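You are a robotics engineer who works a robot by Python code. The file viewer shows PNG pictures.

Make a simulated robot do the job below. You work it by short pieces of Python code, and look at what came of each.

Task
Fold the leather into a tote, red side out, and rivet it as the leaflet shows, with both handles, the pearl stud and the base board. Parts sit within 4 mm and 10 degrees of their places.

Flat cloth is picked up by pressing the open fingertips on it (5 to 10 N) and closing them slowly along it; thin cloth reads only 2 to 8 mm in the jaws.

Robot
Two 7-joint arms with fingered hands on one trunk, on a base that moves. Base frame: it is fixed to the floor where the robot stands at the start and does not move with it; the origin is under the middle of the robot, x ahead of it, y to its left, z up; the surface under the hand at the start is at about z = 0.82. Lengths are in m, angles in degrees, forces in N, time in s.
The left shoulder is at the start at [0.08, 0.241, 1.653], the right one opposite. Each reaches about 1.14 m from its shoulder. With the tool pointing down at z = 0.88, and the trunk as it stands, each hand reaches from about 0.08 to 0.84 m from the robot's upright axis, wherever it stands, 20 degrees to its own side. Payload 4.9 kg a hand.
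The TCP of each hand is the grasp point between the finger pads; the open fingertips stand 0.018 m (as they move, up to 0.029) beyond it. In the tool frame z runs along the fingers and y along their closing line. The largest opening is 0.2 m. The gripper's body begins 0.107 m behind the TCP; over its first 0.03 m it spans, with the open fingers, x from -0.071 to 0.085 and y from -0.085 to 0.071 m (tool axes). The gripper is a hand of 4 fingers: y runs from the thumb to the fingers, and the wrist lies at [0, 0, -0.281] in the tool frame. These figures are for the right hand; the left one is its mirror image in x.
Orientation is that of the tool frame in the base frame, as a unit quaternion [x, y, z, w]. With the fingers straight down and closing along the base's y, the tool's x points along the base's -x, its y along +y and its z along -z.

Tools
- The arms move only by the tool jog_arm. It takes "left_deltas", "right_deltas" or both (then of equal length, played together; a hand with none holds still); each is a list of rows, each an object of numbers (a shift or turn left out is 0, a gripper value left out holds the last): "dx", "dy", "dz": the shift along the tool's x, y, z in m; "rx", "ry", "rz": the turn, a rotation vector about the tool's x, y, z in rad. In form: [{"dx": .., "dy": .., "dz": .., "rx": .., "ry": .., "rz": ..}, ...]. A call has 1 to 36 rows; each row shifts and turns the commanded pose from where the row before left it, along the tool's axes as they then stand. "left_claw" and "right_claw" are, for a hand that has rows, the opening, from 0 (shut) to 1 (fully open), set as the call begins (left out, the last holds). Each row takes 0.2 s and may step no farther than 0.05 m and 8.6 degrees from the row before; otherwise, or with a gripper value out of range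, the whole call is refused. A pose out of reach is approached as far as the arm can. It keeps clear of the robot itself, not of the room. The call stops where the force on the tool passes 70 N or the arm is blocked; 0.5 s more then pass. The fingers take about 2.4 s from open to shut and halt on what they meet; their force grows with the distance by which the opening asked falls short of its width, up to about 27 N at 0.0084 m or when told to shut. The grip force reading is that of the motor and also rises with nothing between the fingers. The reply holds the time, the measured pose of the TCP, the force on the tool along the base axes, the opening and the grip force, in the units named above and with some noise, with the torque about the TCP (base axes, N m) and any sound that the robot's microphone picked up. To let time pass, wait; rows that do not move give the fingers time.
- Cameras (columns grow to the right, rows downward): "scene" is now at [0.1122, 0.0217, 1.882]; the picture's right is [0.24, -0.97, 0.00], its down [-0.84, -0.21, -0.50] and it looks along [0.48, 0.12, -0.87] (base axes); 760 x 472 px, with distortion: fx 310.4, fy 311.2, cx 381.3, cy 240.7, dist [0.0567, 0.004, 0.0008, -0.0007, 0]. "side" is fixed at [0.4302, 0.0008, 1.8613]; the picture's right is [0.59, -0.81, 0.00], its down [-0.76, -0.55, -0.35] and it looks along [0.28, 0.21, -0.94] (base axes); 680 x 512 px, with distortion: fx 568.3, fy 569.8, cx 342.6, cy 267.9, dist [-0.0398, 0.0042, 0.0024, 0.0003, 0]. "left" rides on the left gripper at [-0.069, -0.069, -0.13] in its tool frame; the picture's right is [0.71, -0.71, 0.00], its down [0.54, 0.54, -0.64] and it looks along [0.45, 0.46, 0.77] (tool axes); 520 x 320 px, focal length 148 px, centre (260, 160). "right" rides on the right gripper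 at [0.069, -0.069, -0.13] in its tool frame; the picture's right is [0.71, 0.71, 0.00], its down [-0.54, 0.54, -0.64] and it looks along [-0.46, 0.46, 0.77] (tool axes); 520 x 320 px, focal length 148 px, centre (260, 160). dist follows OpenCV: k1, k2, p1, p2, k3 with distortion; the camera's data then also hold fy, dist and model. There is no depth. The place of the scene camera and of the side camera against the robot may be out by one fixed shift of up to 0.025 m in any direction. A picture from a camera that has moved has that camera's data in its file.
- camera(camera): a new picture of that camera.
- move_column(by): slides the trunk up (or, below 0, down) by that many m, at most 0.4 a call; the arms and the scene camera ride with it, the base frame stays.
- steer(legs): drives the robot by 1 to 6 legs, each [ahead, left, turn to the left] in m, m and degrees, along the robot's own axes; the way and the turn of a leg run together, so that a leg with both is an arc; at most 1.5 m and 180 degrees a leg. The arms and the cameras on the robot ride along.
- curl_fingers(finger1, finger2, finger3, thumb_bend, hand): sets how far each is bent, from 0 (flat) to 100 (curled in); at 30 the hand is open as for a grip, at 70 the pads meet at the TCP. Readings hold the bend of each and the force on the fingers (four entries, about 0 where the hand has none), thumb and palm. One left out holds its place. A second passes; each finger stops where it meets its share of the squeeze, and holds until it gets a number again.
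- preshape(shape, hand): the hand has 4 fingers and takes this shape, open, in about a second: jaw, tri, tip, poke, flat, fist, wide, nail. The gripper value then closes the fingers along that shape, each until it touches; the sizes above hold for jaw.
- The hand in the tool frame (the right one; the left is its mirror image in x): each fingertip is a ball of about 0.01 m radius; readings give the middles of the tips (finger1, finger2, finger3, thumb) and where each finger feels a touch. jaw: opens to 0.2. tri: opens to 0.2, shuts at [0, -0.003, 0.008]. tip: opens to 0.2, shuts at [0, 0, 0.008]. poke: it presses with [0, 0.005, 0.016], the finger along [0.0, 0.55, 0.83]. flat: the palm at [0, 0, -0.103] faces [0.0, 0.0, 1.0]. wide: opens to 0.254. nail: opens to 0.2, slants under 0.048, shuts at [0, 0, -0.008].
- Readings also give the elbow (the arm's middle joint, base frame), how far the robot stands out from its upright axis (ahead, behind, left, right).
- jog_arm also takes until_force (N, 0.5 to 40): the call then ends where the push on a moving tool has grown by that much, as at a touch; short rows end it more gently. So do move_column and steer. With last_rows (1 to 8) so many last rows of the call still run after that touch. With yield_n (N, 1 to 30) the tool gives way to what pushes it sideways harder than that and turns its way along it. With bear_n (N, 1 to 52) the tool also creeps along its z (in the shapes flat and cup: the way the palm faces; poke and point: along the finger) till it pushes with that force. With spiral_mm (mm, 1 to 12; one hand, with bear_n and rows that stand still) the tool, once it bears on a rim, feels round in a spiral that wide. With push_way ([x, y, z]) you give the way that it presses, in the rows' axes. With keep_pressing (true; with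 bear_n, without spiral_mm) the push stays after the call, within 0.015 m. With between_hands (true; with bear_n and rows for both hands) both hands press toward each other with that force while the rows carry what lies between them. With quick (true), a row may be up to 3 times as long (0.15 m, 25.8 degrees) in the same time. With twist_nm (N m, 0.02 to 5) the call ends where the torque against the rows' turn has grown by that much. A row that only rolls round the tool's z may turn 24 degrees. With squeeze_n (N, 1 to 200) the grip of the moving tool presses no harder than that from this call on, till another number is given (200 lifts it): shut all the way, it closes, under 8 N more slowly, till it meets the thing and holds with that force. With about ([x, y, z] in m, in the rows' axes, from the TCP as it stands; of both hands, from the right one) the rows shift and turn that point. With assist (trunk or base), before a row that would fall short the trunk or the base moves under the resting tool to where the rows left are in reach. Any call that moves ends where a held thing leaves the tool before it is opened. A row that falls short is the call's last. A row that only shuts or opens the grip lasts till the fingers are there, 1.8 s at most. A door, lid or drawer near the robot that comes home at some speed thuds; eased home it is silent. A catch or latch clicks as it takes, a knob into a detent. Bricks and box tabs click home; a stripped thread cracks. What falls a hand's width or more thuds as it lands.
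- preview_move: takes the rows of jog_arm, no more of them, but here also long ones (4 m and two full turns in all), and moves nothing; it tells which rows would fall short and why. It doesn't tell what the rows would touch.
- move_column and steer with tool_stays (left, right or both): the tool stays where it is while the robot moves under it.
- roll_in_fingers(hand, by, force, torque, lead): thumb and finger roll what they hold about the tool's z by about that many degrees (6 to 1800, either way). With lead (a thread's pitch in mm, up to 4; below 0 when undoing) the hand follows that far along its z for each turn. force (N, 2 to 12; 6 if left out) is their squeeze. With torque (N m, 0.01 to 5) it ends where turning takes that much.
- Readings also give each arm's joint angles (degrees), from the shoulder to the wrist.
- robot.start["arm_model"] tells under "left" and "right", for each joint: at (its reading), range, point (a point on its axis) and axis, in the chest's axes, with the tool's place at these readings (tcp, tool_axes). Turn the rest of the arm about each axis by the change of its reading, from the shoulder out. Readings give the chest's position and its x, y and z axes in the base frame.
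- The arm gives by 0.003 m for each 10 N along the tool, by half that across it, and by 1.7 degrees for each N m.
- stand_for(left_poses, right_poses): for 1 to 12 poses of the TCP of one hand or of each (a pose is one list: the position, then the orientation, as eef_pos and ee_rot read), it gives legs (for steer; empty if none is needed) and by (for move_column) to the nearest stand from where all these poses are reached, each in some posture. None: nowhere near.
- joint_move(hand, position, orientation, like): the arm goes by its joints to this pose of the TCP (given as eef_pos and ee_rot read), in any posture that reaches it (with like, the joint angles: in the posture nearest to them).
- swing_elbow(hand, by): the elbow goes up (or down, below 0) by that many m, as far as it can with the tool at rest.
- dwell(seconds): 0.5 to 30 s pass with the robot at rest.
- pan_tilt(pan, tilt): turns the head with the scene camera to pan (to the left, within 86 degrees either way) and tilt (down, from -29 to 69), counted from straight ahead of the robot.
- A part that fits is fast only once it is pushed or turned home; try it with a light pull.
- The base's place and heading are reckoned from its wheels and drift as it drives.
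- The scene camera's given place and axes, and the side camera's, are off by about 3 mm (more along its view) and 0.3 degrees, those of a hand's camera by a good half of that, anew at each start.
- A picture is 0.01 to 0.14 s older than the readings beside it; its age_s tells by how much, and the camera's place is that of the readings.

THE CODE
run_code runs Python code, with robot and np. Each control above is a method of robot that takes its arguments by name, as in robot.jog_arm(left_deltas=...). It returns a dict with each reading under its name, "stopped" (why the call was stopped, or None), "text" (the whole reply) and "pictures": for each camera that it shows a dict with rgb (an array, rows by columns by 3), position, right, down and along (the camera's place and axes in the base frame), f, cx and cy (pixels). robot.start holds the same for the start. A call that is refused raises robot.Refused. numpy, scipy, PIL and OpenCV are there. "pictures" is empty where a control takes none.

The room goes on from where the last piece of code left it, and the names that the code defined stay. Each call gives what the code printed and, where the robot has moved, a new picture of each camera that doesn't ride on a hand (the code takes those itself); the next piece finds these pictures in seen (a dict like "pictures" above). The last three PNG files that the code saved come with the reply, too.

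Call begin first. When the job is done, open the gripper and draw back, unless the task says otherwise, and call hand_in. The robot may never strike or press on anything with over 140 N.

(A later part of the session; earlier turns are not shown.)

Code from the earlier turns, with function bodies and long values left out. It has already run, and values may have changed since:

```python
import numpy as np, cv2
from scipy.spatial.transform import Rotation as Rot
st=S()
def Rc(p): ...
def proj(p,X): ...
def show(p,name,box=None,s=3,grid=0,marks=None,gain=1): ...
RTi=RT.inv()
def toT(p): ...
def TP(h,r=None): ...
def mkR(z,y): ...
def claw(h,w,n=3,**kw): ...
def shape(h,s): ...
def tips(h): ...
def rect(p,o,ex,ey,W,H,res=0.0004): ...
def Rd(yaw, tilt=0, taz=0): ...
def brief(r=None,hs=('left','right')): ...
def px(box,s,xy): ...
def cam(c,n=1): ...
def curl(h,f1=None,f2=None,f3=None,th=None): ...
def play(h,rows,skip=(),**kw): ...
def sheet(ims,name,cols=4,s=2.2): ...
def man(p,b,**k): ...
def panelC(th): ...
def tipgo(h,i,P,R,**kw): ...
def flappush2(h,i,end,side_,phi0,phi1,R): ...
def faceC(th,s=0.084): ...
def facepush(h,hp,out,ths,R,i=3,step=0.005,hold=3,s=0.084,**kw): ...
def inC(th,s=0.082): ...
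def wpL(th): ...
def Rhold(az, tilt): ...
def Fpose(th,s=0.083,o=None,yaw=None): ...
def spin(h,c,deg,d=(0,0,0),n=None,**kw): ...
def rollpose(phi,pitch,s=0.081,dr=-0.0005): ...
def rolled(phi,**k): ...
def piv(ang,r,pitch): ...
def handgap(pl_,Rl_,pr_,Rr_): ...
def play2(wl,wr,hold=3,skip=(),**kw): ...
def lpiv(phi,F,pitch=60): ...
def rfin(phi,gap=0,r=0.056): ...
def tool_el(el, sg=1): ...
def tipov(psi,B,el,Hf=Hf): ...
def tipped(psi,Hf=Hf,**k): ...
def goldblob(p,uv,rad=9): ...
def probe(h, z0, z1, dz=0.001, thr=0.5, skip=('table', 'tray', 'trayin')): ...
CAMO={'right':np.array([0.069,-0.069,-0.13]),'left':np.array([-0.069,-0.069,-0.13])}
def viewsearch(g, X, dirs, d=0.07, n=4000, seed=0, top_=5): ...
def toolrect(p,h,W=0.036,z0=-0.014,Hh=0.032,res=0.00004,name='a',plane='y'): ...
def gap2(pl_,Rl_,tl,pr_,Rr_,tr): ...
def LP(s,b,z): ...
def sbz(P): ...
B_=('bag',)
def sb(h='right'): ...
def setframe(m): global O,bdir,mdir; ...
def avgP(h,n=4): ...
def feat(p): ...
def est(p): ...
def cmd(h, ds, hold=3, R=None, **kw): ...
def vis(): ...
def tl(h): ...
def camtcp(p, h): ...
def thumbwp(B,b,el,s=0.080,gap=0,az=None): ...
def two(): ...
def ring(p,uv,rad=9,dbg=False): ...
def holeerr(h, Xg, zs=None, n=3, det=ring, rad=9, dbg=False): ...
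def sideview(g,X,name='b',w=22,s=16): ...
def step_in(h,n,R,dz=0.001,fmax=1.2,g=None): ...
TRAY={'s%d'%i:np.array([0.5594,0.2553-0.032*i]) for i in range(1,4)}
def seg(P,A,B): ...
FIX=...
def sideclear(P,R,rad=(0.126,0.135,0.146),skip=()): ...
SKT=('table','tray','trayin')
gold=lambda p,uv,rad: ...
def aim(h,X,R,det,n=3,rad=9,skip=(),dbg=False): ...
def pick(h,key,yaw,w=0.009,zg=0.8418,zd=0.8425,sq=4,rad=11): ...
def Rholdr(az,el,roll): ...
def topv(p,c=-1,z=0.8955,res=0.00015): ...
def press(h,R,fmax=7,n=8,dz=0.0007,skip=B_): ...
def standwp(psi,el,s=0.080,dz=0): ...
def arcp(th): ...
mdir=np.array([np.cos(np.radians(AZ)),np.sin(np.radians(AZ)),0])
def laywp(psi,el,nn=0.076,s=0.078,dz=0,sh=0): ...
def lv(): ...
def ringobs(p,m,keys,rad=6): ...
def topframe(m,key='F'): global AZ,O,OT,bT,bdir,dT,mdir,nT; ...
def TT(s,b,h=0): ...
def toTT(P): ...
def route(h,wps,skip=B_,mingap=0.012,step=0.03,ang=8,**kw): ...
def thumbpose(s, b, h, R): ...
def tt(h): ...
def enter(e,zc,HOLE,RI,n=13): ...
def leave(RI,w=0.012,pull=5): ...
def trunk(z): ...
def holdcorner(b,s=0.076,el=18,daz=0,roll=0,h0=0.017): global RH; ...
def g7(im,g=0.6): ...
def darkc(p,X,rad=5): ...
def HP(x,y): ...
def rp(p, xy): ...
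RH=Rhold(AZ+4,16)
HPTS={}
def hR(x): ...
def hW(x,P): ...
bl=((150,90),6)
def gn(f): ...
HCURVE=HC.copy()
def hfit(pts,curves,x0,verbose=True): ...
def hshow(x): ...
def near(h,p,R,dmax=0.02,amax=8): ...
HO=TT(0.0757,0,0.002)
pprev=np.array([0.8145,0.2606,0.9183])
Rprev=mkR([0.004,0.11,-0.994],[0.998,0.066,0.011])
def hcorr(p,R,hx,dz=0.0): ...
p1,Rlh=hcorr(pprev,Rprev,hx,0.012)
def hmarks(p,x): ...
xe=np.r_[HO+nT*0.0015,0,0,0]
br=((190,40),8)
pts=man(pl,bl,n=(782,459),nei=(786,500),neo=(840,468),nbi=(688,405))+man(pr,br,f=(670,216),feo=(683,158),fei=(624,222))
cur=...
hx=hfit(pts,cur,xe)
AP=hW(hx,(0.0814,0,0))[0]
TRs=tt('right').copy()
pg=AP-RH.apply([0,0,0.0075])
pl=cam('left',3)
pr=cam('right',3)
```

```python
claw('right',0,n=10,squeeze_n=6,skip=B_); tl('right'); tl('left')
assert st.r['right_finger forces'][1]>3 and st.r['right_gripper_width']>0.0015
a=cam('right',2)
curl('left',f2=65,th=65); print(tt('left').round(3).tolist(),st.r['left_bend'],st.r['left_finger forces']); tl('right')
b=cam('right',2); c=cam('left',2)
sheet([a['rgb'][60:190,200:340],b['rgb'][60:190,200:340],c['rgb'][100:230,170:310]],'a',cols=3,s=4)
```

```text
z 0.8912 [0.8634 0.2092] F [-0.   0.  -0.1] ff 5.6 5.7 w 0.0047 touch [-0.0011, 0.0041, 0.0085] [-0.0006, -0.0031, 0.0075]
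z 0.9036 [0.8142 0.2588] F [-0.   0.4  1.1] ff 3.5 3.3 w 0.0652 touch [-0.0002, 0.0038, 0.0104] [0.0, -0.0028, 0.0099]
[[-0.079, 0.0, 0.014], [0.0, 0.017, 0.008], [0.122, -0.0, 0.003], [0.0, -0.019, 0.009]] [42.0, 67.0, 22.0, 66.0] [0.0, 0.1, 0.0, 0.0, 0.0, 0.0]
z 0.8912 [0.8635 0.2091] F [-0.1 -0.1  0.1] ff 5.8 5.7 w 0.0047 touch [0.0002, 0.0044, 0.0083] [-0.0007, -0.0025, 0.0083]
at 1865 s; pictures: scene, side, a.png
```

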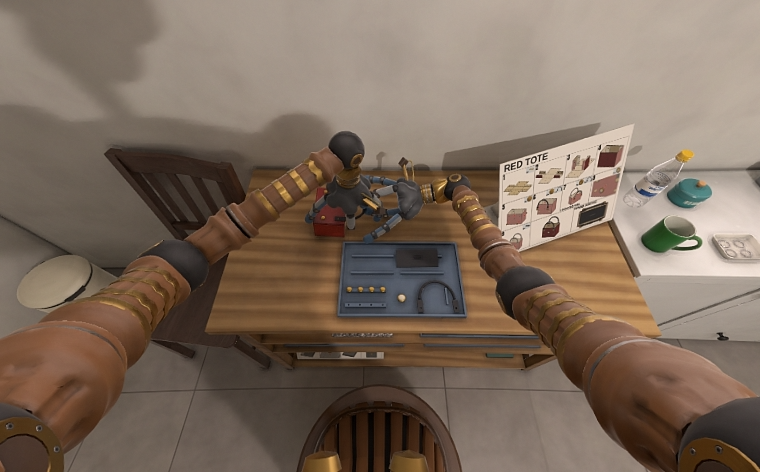

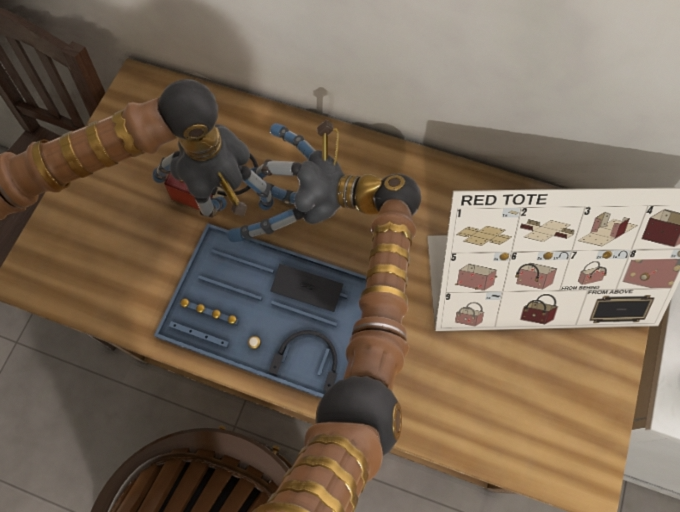

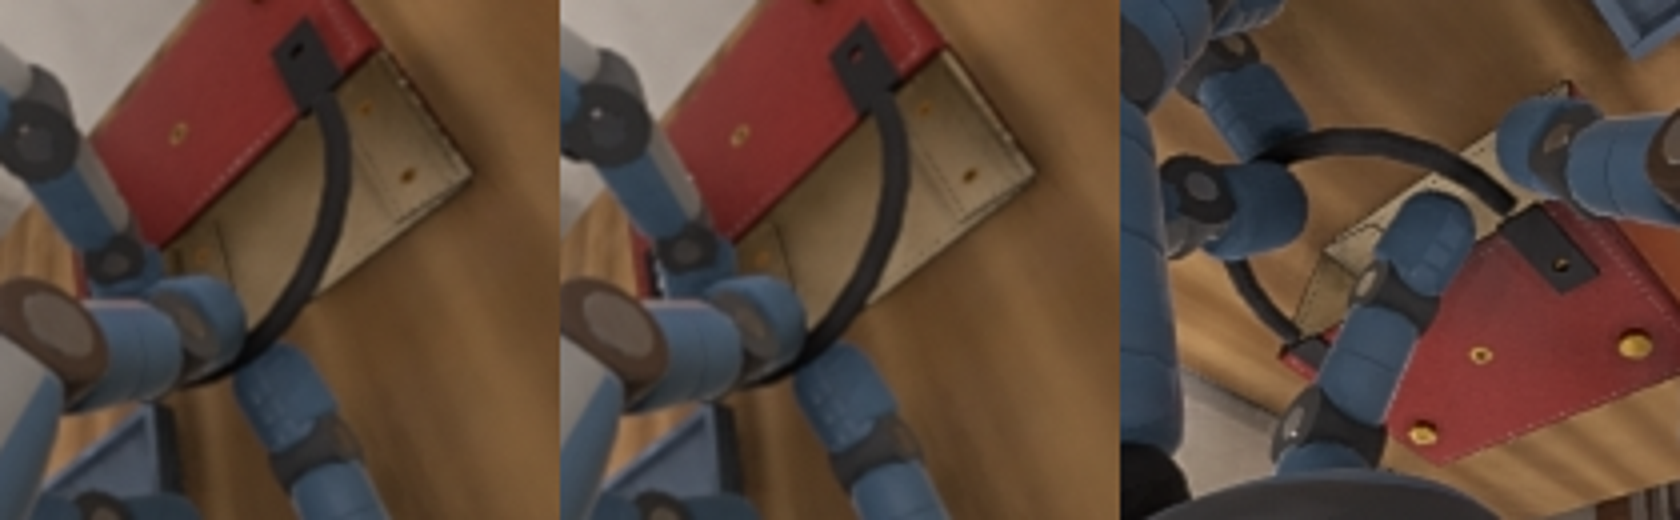

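```python
p,R=TP('left')
route('left',[(p+[-0.002,0,0.02],Rlh),(p+[-0.008,0.01,0.045],Rlh),(p+[-0.01,0.10,0.06],Rlh),((0.80,0.42,0.965),Rd(-138))],step=0.012,mingap=0.01)
shape('left','nail'); claw('left',0.012,n=6,squeeze_n=200)
route('left',[((0.865,0.385,0.935),Rd(-138))]); brief()
pl=cam('left',4); pr=cam('right',4); ps=cam('side',4)
c=proj(pl,TT(0.07,0,0))[0]; print(c)
bl=((int(c[0])-60,int(c[1])-60),8)
xe=np.r_[HO,0,0,0]
show(pl,'a',(*bl[0],bl[0][0]+120,bl[0][1]+110),8,gain=1.6,marks=hmarks(pl,xe)); show(pr,'b',(200,50,340,180),8,gain=1.5,marks=hmarks(pr,xe))
```

```text
route gap 0.022
route gap 0.076
t=1877.6 stopped=None
 left p=[0.8638 0.3842 0.9349] z=[-0.003 -0.005 -1.   ] y=[ 0.669 -0.743  0.002] F=[-0.2 -0.2  1.2] w=0.0123 gf=0.0 ff=[0.0, 0.0, 0.0, 0.1, 0.1, 0.0] J=[ 41  58 -84  84  58 -92  -7]
 right p=[0.863  0.2105 0.8911] z=[-0.045  0.959 -0.278] y=[ 0.012 -0.278 -0.96 ] F=[ 0.3  0.2 -0.4] w=0.0042 gf=6.4 ff=[0.1, 5.5, 0.0, 0.1, 5.4, 0.0] J=[ 15  33 -34  48  94 -79  79]
[199.2455 135.6889]
at 1878 s; pictures: scene, side, a.png, b.png
```

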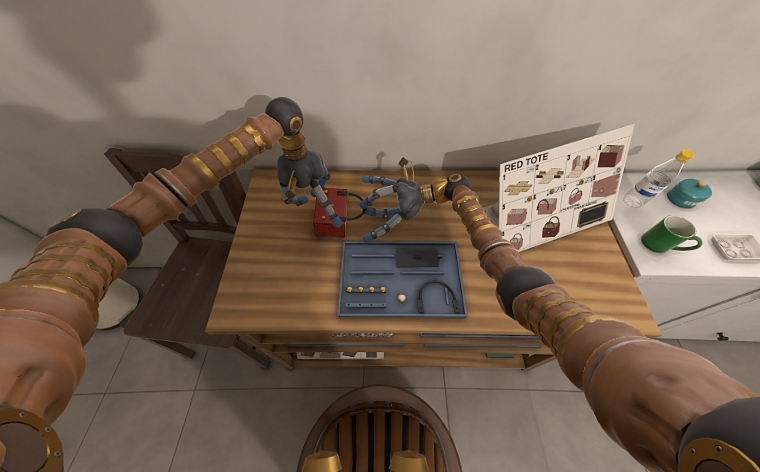

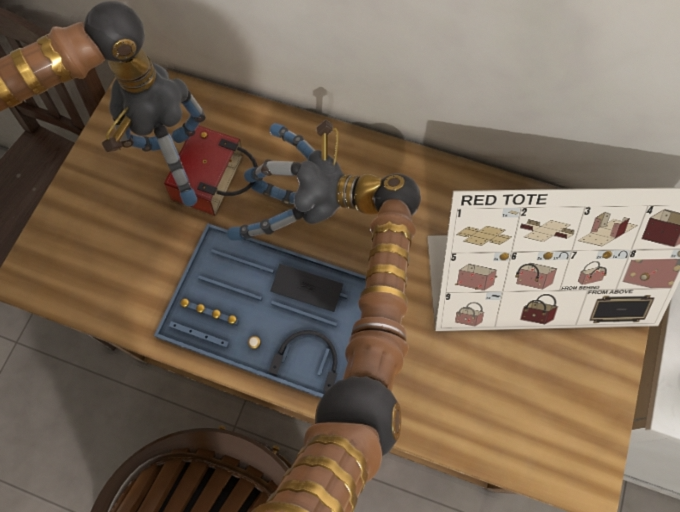

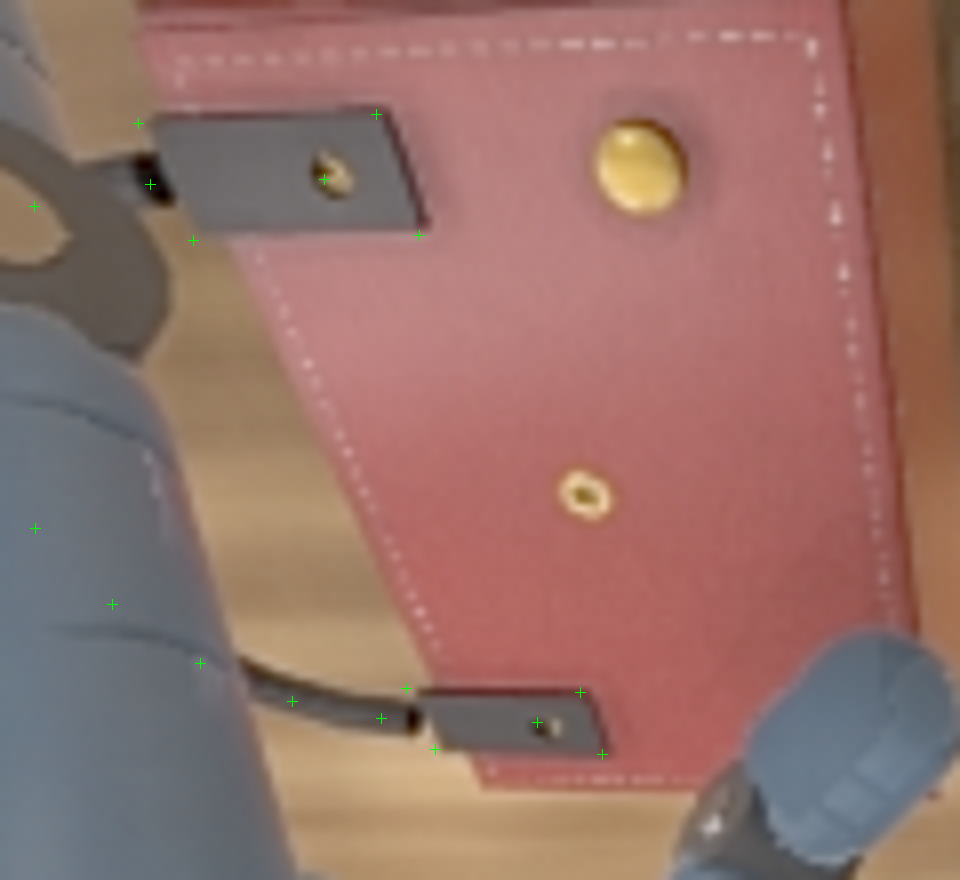

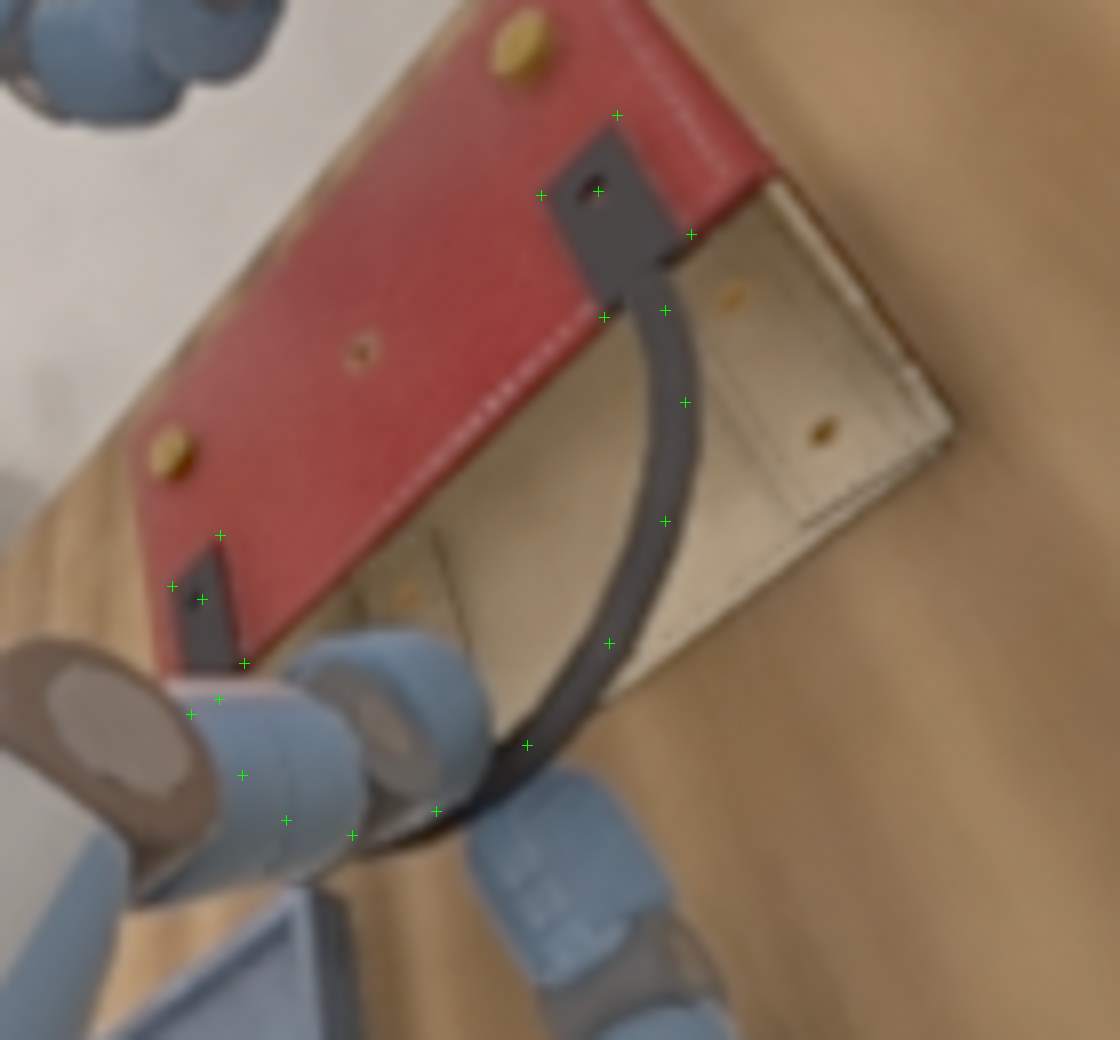

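```python
FIX.pop('h1',None)
cmd('right',[(0,0,0.003)]*2,R=RH,skip=B_)
route('left',[((0.76,0.46,0.955),Rd(-110,4,0))])
trunk(1.51); brief()
pr_,Rr_=TP('right')
for key in ('l0','l1','l2','l3'):
    P=np.r_[TRAY[key],0.8418]
    print(key,[(y,round(sideclear(P,Rd(y),skip=(key,)),3),round(handgap(P,Rd(y),pr_,Rr_),3)) for y in range(-110,-40,8)])
```

```text
route gap 0.077
t=1882.4 stopped=None
 left p=[0.762  0.4593 0.9548] z=[ 0.073  0.001 -0.997] y=[ 0.936 -0.344  0.069] F=[0.1 0.7 0.6] w=0.0123 gf=0.0 ff=[0.0, 0.0, 0.1, 0.0, 0.0, 0.0] J=[ 64  48 -92 104  45 -95  17]
 right p=[0.8635 0.2099 0.8964] z=[-0.05   0.96  -0.275] y=[ 0.012 -0.275 -0.961] F=[ 0.6 -0.1 -0.1] w=0.0042 gf=6.2 ff=[0.0, 5.5, 0.0, 0.0, 5.3, 0.0] J=[ 10  38 -34  32 100 -78  68]
l0 [(-110, np.float64(-0.007), 0.06), (-102, np.float64(-0.009), 0.06), (-94, np.float64(-0.002), 0.063), (-86, np.float64(0.002), 0.068), (-78, np.float64(0.013), 0.075), (-70, np.float64(-0.003), 0.083), (-62, np.float64(-0.017), 0.079), (-54, np.float64(-0.007), 0.063), (-46, np.float64(-0.003), 0.046)]
l1 [(-110, np.float64(-0.001), 0.057), (-102, np.float64(-0.015), 0.054), (-94, np.float64(-0.0), 0.053), (-86, np.float64(0.01), 0.055), (-78, np.float64(0.016), 0.059), (-70, np.float64(-0.003), 0.065), (-62, np.float64(-0.017), 0.073), (-54, np.float64(-0.016), 0.077), (-46, np.float64(-0.012), 0.061)]
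l2 [(-110, np.float64(-0.016), 0.063), (-102, np.float64(-0.013), 0.058), (-94, np.float64(-0.015), 0.055), (-86, np.float64(-0.01), 0.054), (-78, np.float64(0.008), 0.054), (-70, np.float64(-0.003), 0.057), (-62, np.float64(-0.017), 0.062), (-54, np.float64(-0.016), 0.069), (-46, np.float64(-0.015), 0.077)]
l3 [(-110, np.float64(-0.012), 0.074), (-102, np.float64(-0.011), 0.068), (-94, np.float64(-0.013), 0.063), (-86, np.float64(-0.017), 0.06), (-78, np.float64(-0.011), 0.059), (-70, np.float64(-0.012), 0.06), (-62, np.float64(-0.017), 0.063), (-54, np.float64(-0.016), 0.066), (-46, np.float64(-0.015), 0.072)]
at 1882 s; pictures: scene, side
```

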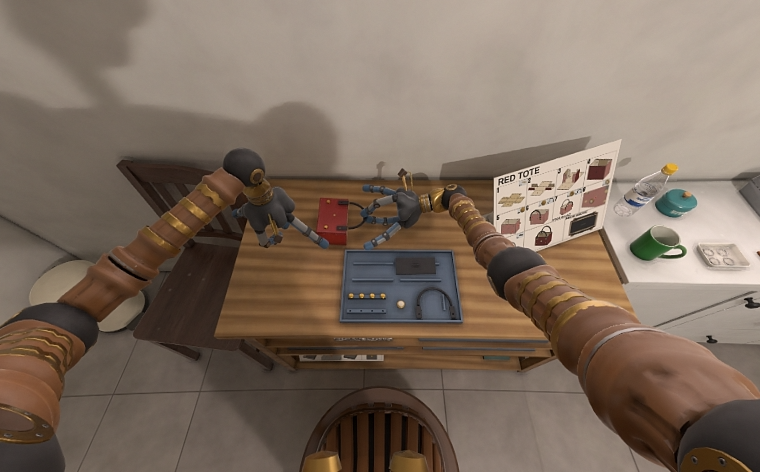

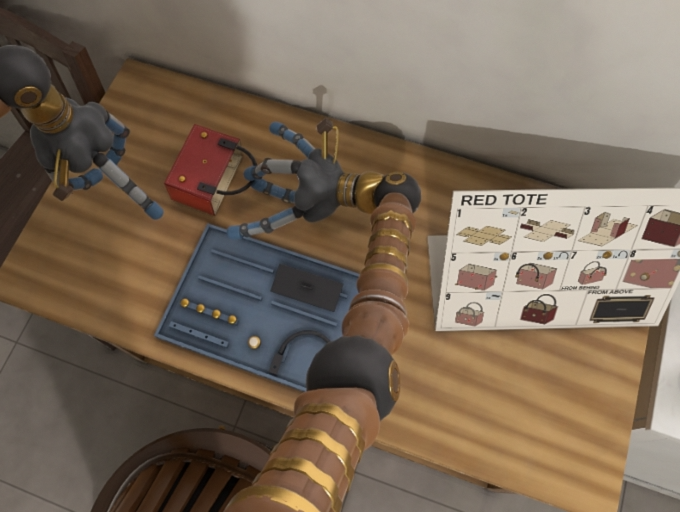

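```python
def forearm():
    el=toT(np.array(st.r['right_elbow'])) if False else RTi.apply(np.array(st.r['right_elbow'])); p,R=TP('right'); w=p+R.apply([0,0,-0.281])
    E=np.array([[0.714,-0.206,0.82]])+np.linspace(0,1,30)[:,None]*np.array([[0.142,0.053,0.265]])
    S=w+np.linspace(0,1,30)[:,None]*(el-w); return el.round(3),w.round(3),round(float(np.min(np.linalg.norm(E[:,None]-S[None],axis=2))),3)
print(forearm())
route('left',[((0.62,0.44,0.94),Rd(-78,10,0)),((0.60,0.33,0.905),Rd(-78,3,0)),((0.60,0.275,0.885),Rd(-78))],skip=B_+SKT)
R=pick('left','l0',-78,w=0.0125,rad=13)
p=cam('left',3); show(p,'b',(225,120,305,190),8)
```

```text
(array([ 0.512, -0.098,  1.178]), array([ 0.877, -0.06 ,  0.974]), 0.1)
route gap 0.097
aim [[5.2, -18.3], [5.6, -18.0], [6.1, -17.9]] [0.6035 0.255  0.8425] 0.8559
z 0.8425 [0.6043 0.2552] F [ 0.1  0.1 -0.1] ff 0.0 0.1 w 0.0123 touch None None
z 0.8428 [0.6042 0.2558] F [ 0.2 -0.   1. ] ff 4.4 4.5 w 0.0081 touch [-0.0003, 0.0072, -0.0004] [-0.0003, -0.0071, 0.0005]
z 0.8425 [0.6042 0.2558] F [ 0.2 -0.3  4.4] ff 5.0 5.4 w 0.0087 touch [-0.0001, 0.007, -0.0003] [-0.0006, -0.0075, 0.0003]
[0.0, 5.0, 0.0, 0.1, 5.4, 0.1]
z 0.8777 [0.6048 0.2571] F [-0.2  0.1  0.2] ff 3.0 3.0 w 0.0085 touch [0.0006, 0.0082, 0.0002] [-0.0005, -0.0083, 0.0004]
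at 1898 s; pictures: scene, side, a.png, b.png
```

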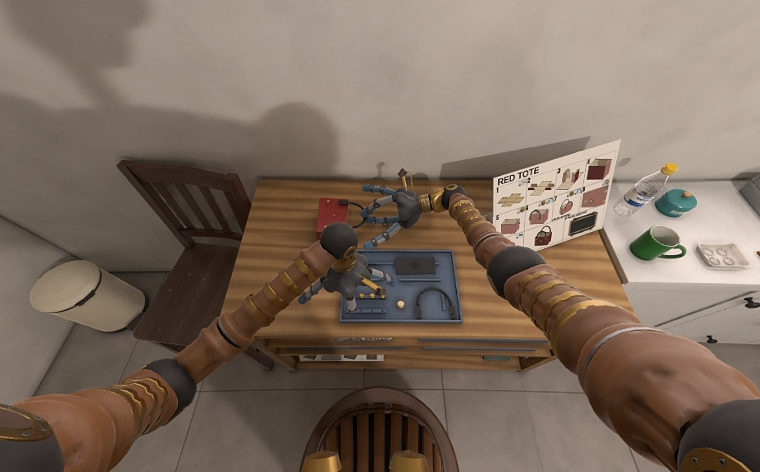

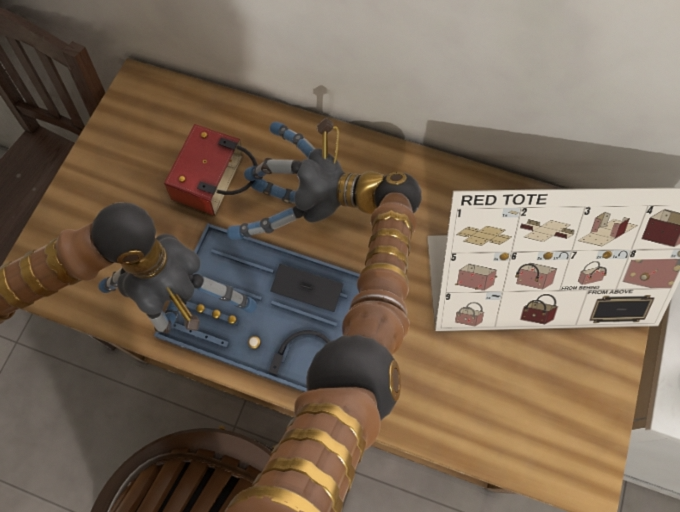

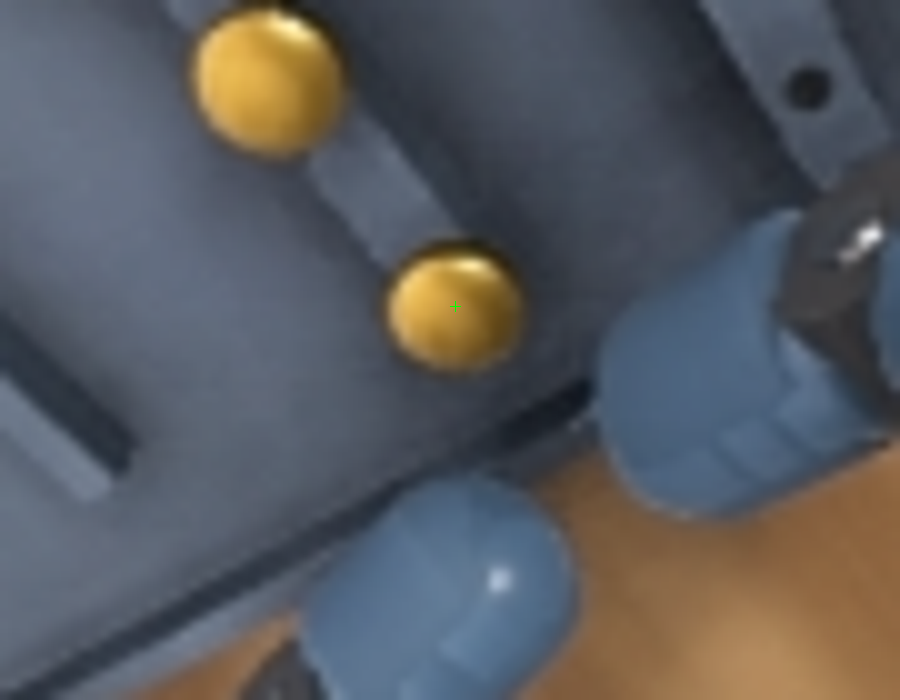

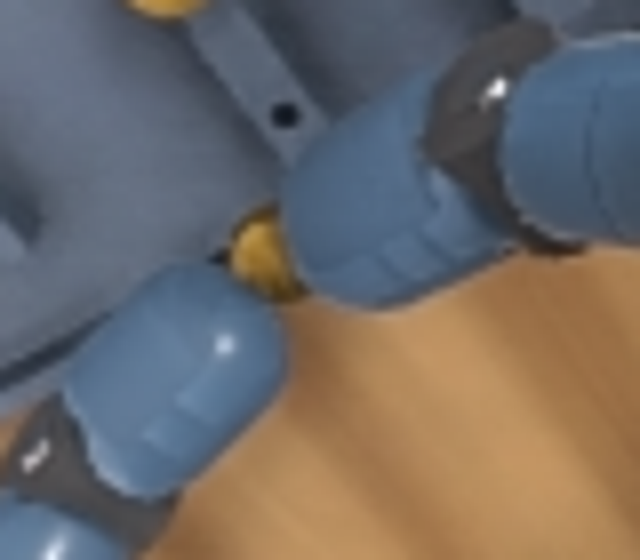

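```python
cmd('right',[(0.0003,-0.0006,-0.0025)]*2,R=RH,skip=B_); tl('right')
def downpose(X,yaw,zt=0.932):
    R=Rd(yaw); c=X+nT*((zt+0.13-X[2])/nT[2]); return c-R.apply(CAMO['left']),R
HN=TT(0.0757,0.0507,0.002); HF=TT(0.0757,-0.0507,0.002)
pN,RN=downpose(HN,-138); pF,RF=downpose(HF,-48); print(pN,pF)
route('left',[((0.60,0.33,0.905),Rd(-78,3,0)),((0.63,0.44,0.94),Rd(-80,8,0)),((0.76,0.46,0.95),Rd(-110,4,0)),((0.86,0.40,0.945),RN),(pN,RN)],skip=B_+SKT,step=0.025); brief(hs=('left',))
def tabview(p,b,res=0.0001,W=0.07,H=0.04,s0=0.030):
    return g7(rect(p,TT(s0,b-H/2,0.002),dT,bT,W,H,res),0.7)
pl=cam('left',6); im=tabview(pl,0.0507,W=0.09,s0=0.015)
def cross(im,x,y,r=0):
    im=im.copy(); x=int(round(x)); y=int(round(y))
    for a,b in (((x-60,y),(x-35,y)),((x+35,y),(x+60,y)),((x,y-60),(x,y-35)),((x,y+35),(x,y+60))): cv2.line(im,a,b,(0,255,0),1)
    return im
im=cross(cross(im,(0.0757-0.015)/0.0001,200),(0.0278-0.015)/0.0001,200)
show(im,'a',s=1.6); print(proj(pl,HN))
```

```text
z 0.8910 [0.8642 0.2084] F [ 0.1 -0.1 -0.1] ff 5.6 5.8 w 0.0039 touch [0.0002, 0.005, 0.0075] [0.0002, -0.0037, 0.0078]
[0.9109 0.274  0.932 ] [0.9199 0.3778 0.932 ]
route gap 0.025
t=1905.9 stopped=None
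 left p=[0.9097 0.2726 0.9328] z=[ 0.004  0.001 -1.   ] y=[ 0.673 -0.74   0.002] F=[ 0.5 -0.1  0.8] w=0.0087 gf=4.0 ff=[0.0, 2.7, 0.0, 0.0, 2.8, 0.1] J=[ 23  60 -84  66  60 -82  -4]
[[280.2802  35.4773]]
at 1906 s; pictures: scene, side, a.png
```

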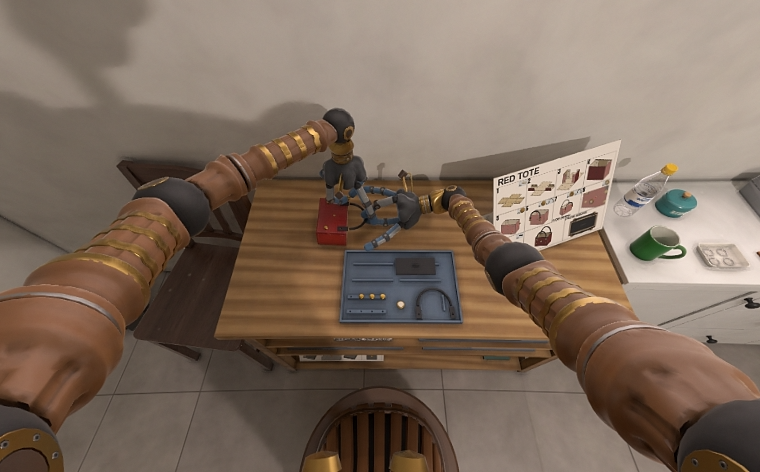

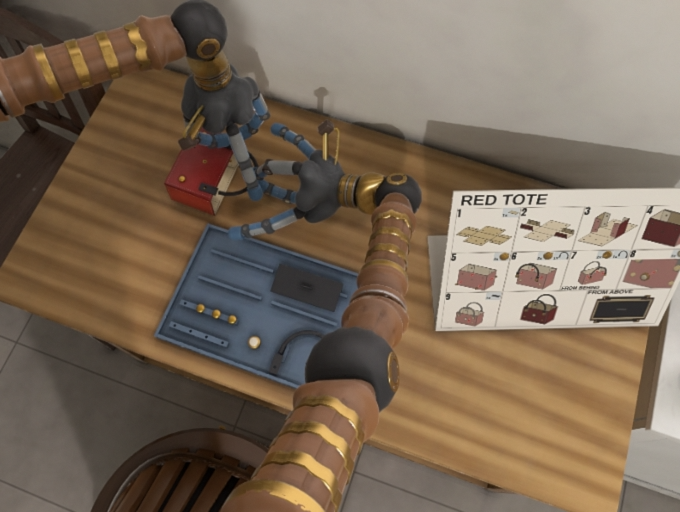

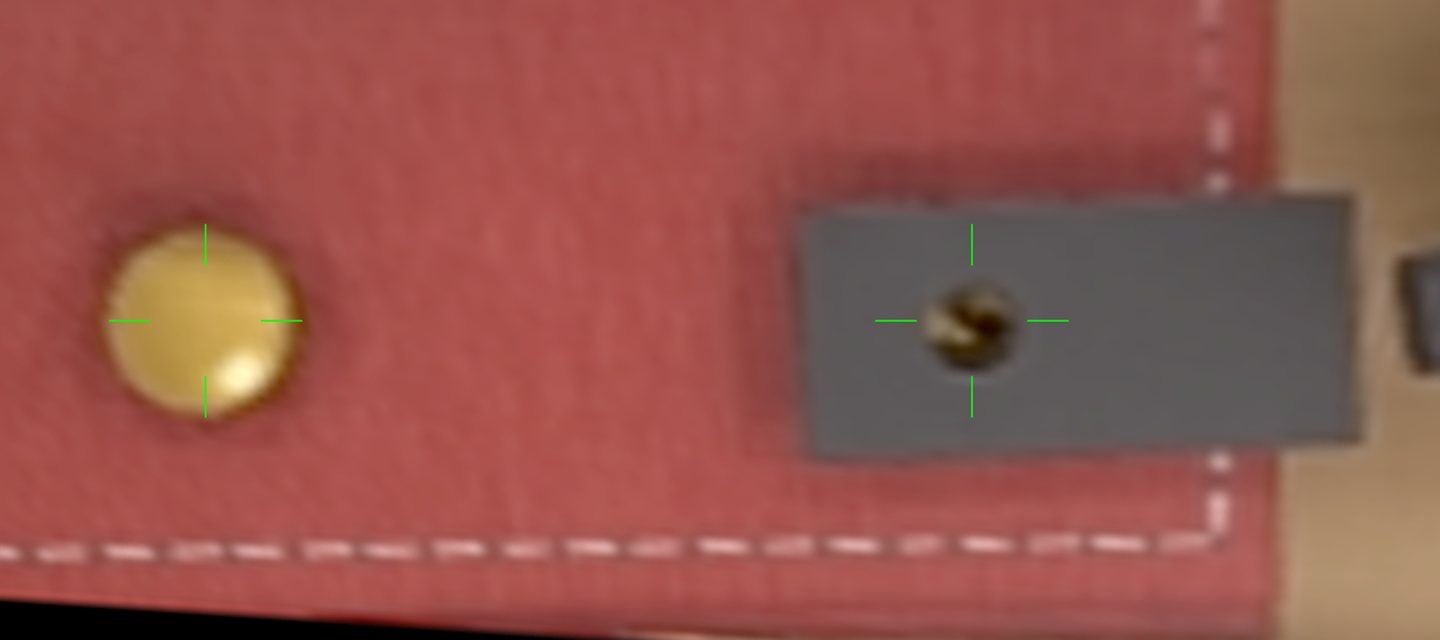

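```python
route('left',[((0.90,0.34,0.94),Rd(-110)),(pF,RF)],step=0.025); brief(hs=('left',))
def holeview(b,n=6):
    pl=cam('left',n); im=tabview(pl,b,W=0.09,s0=0.015); return cross(cross(im,(0.0757-0.015)/0.0001,200),(0.0278-0.015)/0.0001,200)
show(holeview(-0.0507),'a',s=1.6)
```

```text
route gap -0.001
Traceback (most recent call last):
  File "code233", line 2, in <module>
    route('left',[((0.90,0.34,0.94),Rd(-110)),(pF,RF)],step=0.025); brief(hs=('left',))
    ~~~~~^^^^^^^^^^^^^^^^^^^^^^^^^^^^^^^^^^^^^^^^^^^^^^^^^^^^^^^^^
  File "code194", line 12, in route
    if worst<mingap: raise Exception('hands too near')
                     ^^^^^^^^^^^^^^^^^^^^^^^^^^^^^^^^^
Exception: hands too near
at 1906 s; pictures: none, as the robot has not moved
```

```python
print(handgap(pF,RF,*TP('right')))
route('left',[((0.90,0.40,0.94),Rd(-130)),((0.91,0.42,0.94),Rd(-60)),(pF,RF)],step=0.025); brief(hs=('left',))
def holeview(b,n=6):
    pl=cam('left',n); im=tabview(pl,b,W=0.09,s0=0.015); return cross(cross(im,(0.0757-0.015)/0.0001,200),(0.0278-0.015)/0.0001,200)
show(holeview(-0.0507),'a',s=1.6)
```

```text
0.058150803280630874
route gap 0.028
t=1910.8 stopped=None
 left p=[0.9195 0.3793 0.9316] z=[-0.003 -0.001 -1.   ] y=[ 0.746  0.666 -0.002] F=[0.8 0.8 0.4] w=0.0087 gf=3.4 ff=[0.0, 2.8, 0.0, 0.1, 2.7, 0.0] J=[ 30  53 -73  66  50 -88  72]
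at 1911 s; pictures: scene, side, a.png
```

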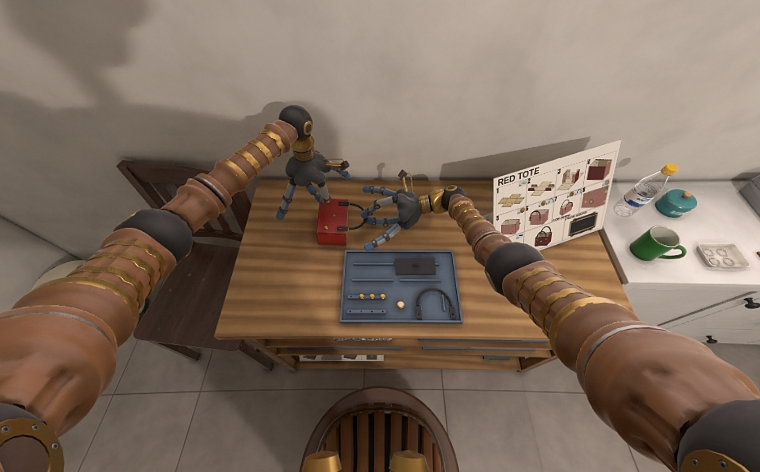

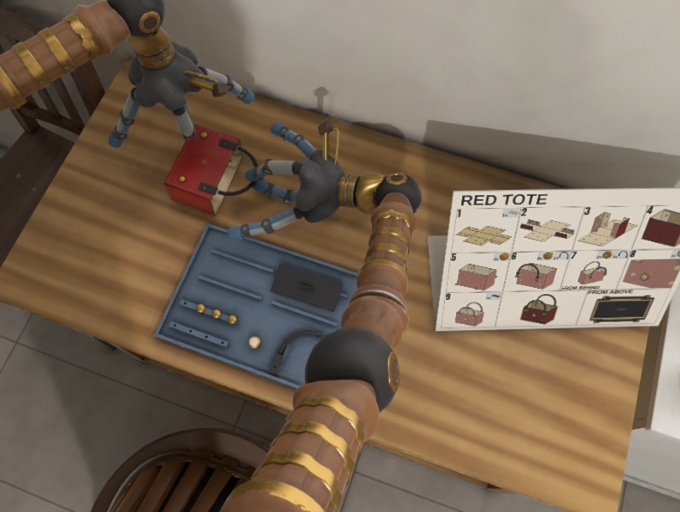

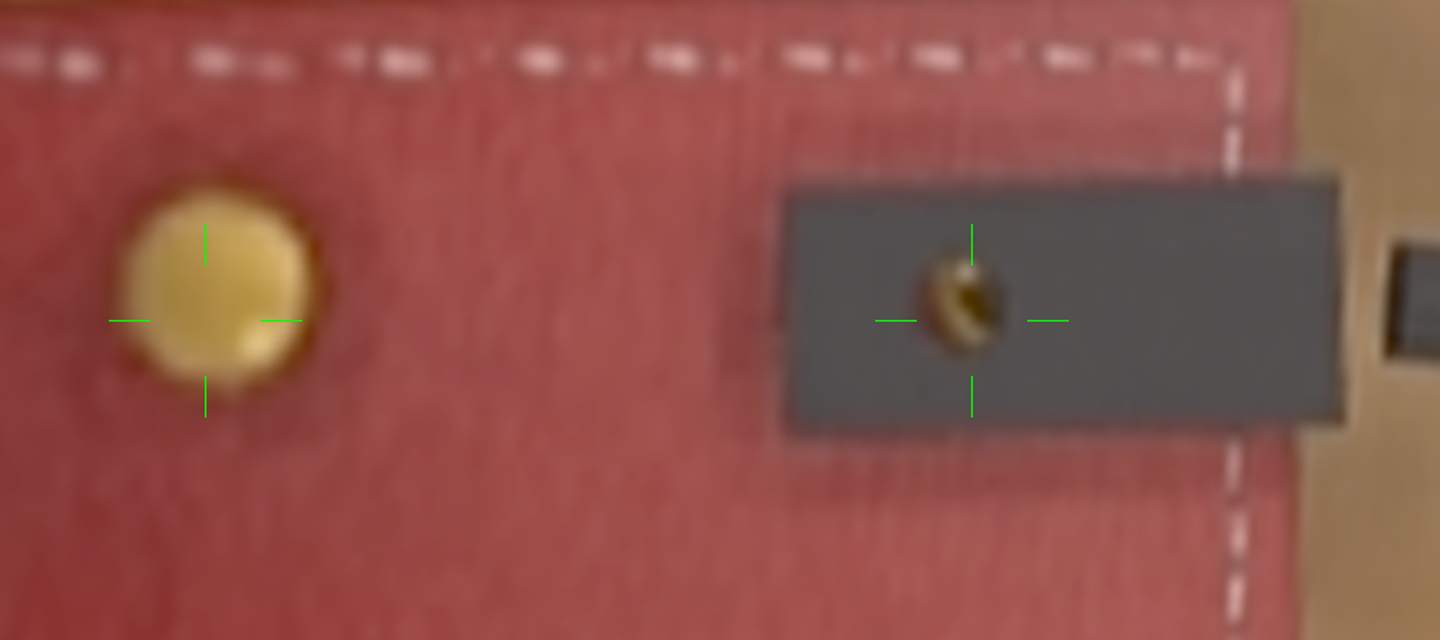

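```python
def hnudge(ds,db,rot,dh=0,lift=0.0015):
    # shift of the hole line's middle and turn (deg, x axis toward +b) of the held handle
    global RH
    p,_=TP('right'); c=TT(0.0757,0,0.002); ax=np.cross(dT,bT); Q=Rot.from_rotvec(ax*np.radians(rot))
    d=dT*ds+bT*db+nT*dh+(Q.apply(p-c)-(p-c)); assert np.linalg.norm(d)<0.008
    rv=RH.inv().apply(ax*np.radians(rot)); e1=RH.inv().apply(nT*lift); e2=RH.inv().apply(d); R2=Q*RH; e3=R2.inv().apply(-nT*lift)
    row=lambda e,r=(0,0,0): dict(dx=float(e[0]),dy=float(e[1]),dz=float(e[2]),rx=float(r[0]),ry=float(r[1]),rz=float(r[2]))
    play('right',[row(e1),row(e2,rv),dict(dx=0),row(e3)]+[dict(dx=0)]*3,skip=B_+('other',)); RH=R2; tl('right')
hnudge(0.0011,-0.0009,0.8)
show(holeview(-0.0507),'a',s=1.6)
```

```text
z 0.8919 [0.8647 0.2078] F [-0.1  0.4  0.1] ff 5.9 5.9 w 0.0039 touch [-0.0005, 0.0056, 0.0077] [-0.0008, -0.0029, 0.0078]
at 1912 s; pictures: scene, side, a.png
```

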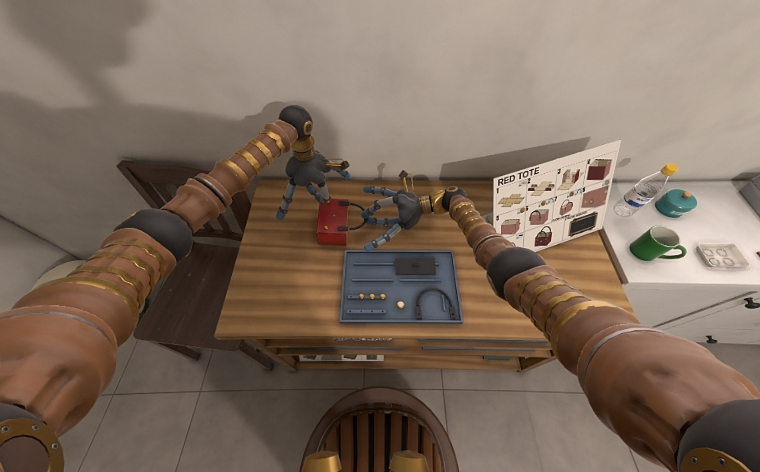

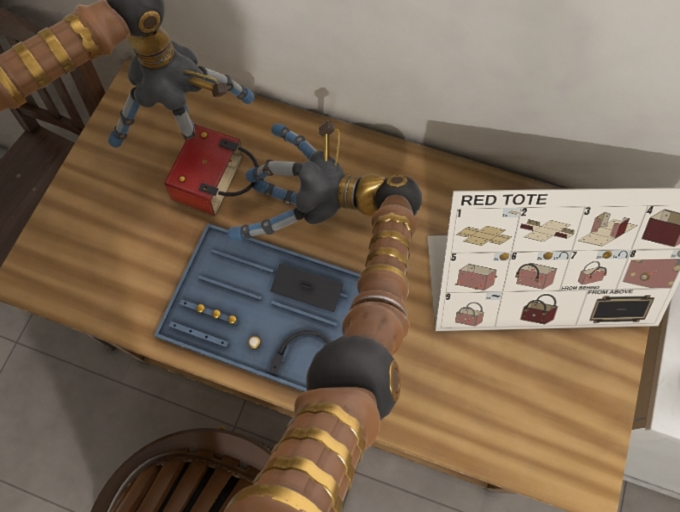

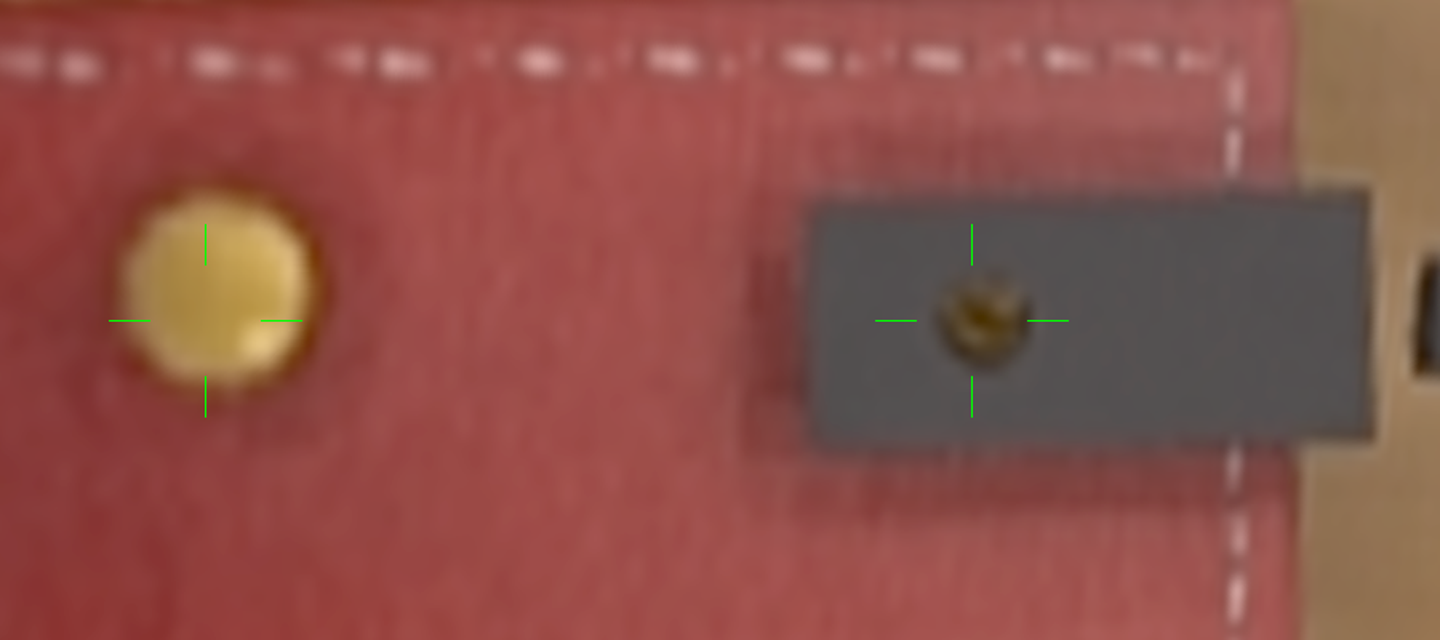

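```python
im0=holeview(-0.0507)
cmd('right',[nT*0.002,bT*0.0065,bT*0.0065],R=RH,skip=B_+('other',))
im1=holeview(-0.0507)
cmd('right',[-bT*0.0065,-bT*0.0065-bT*0.001,(0,0,0),-nT*0.002],R=RH,skip=B_+('other',)); tl('right')
im2=holeview(-0.0507)
show(np.vstack([i[60:340] for i in (im0,im1,im2)]),'a',s=1.6)
```

```text
z 0.8904 [0.864  0.2078] F [-0.2  0.2 -0.1] ff 5.5 5.5 w 0.0037 touch [0.0002, 0.0045, 0.0071] [-0.0001, -0.003, 0.0076]
at 1915 s; pictures: scene, side, a.png
```

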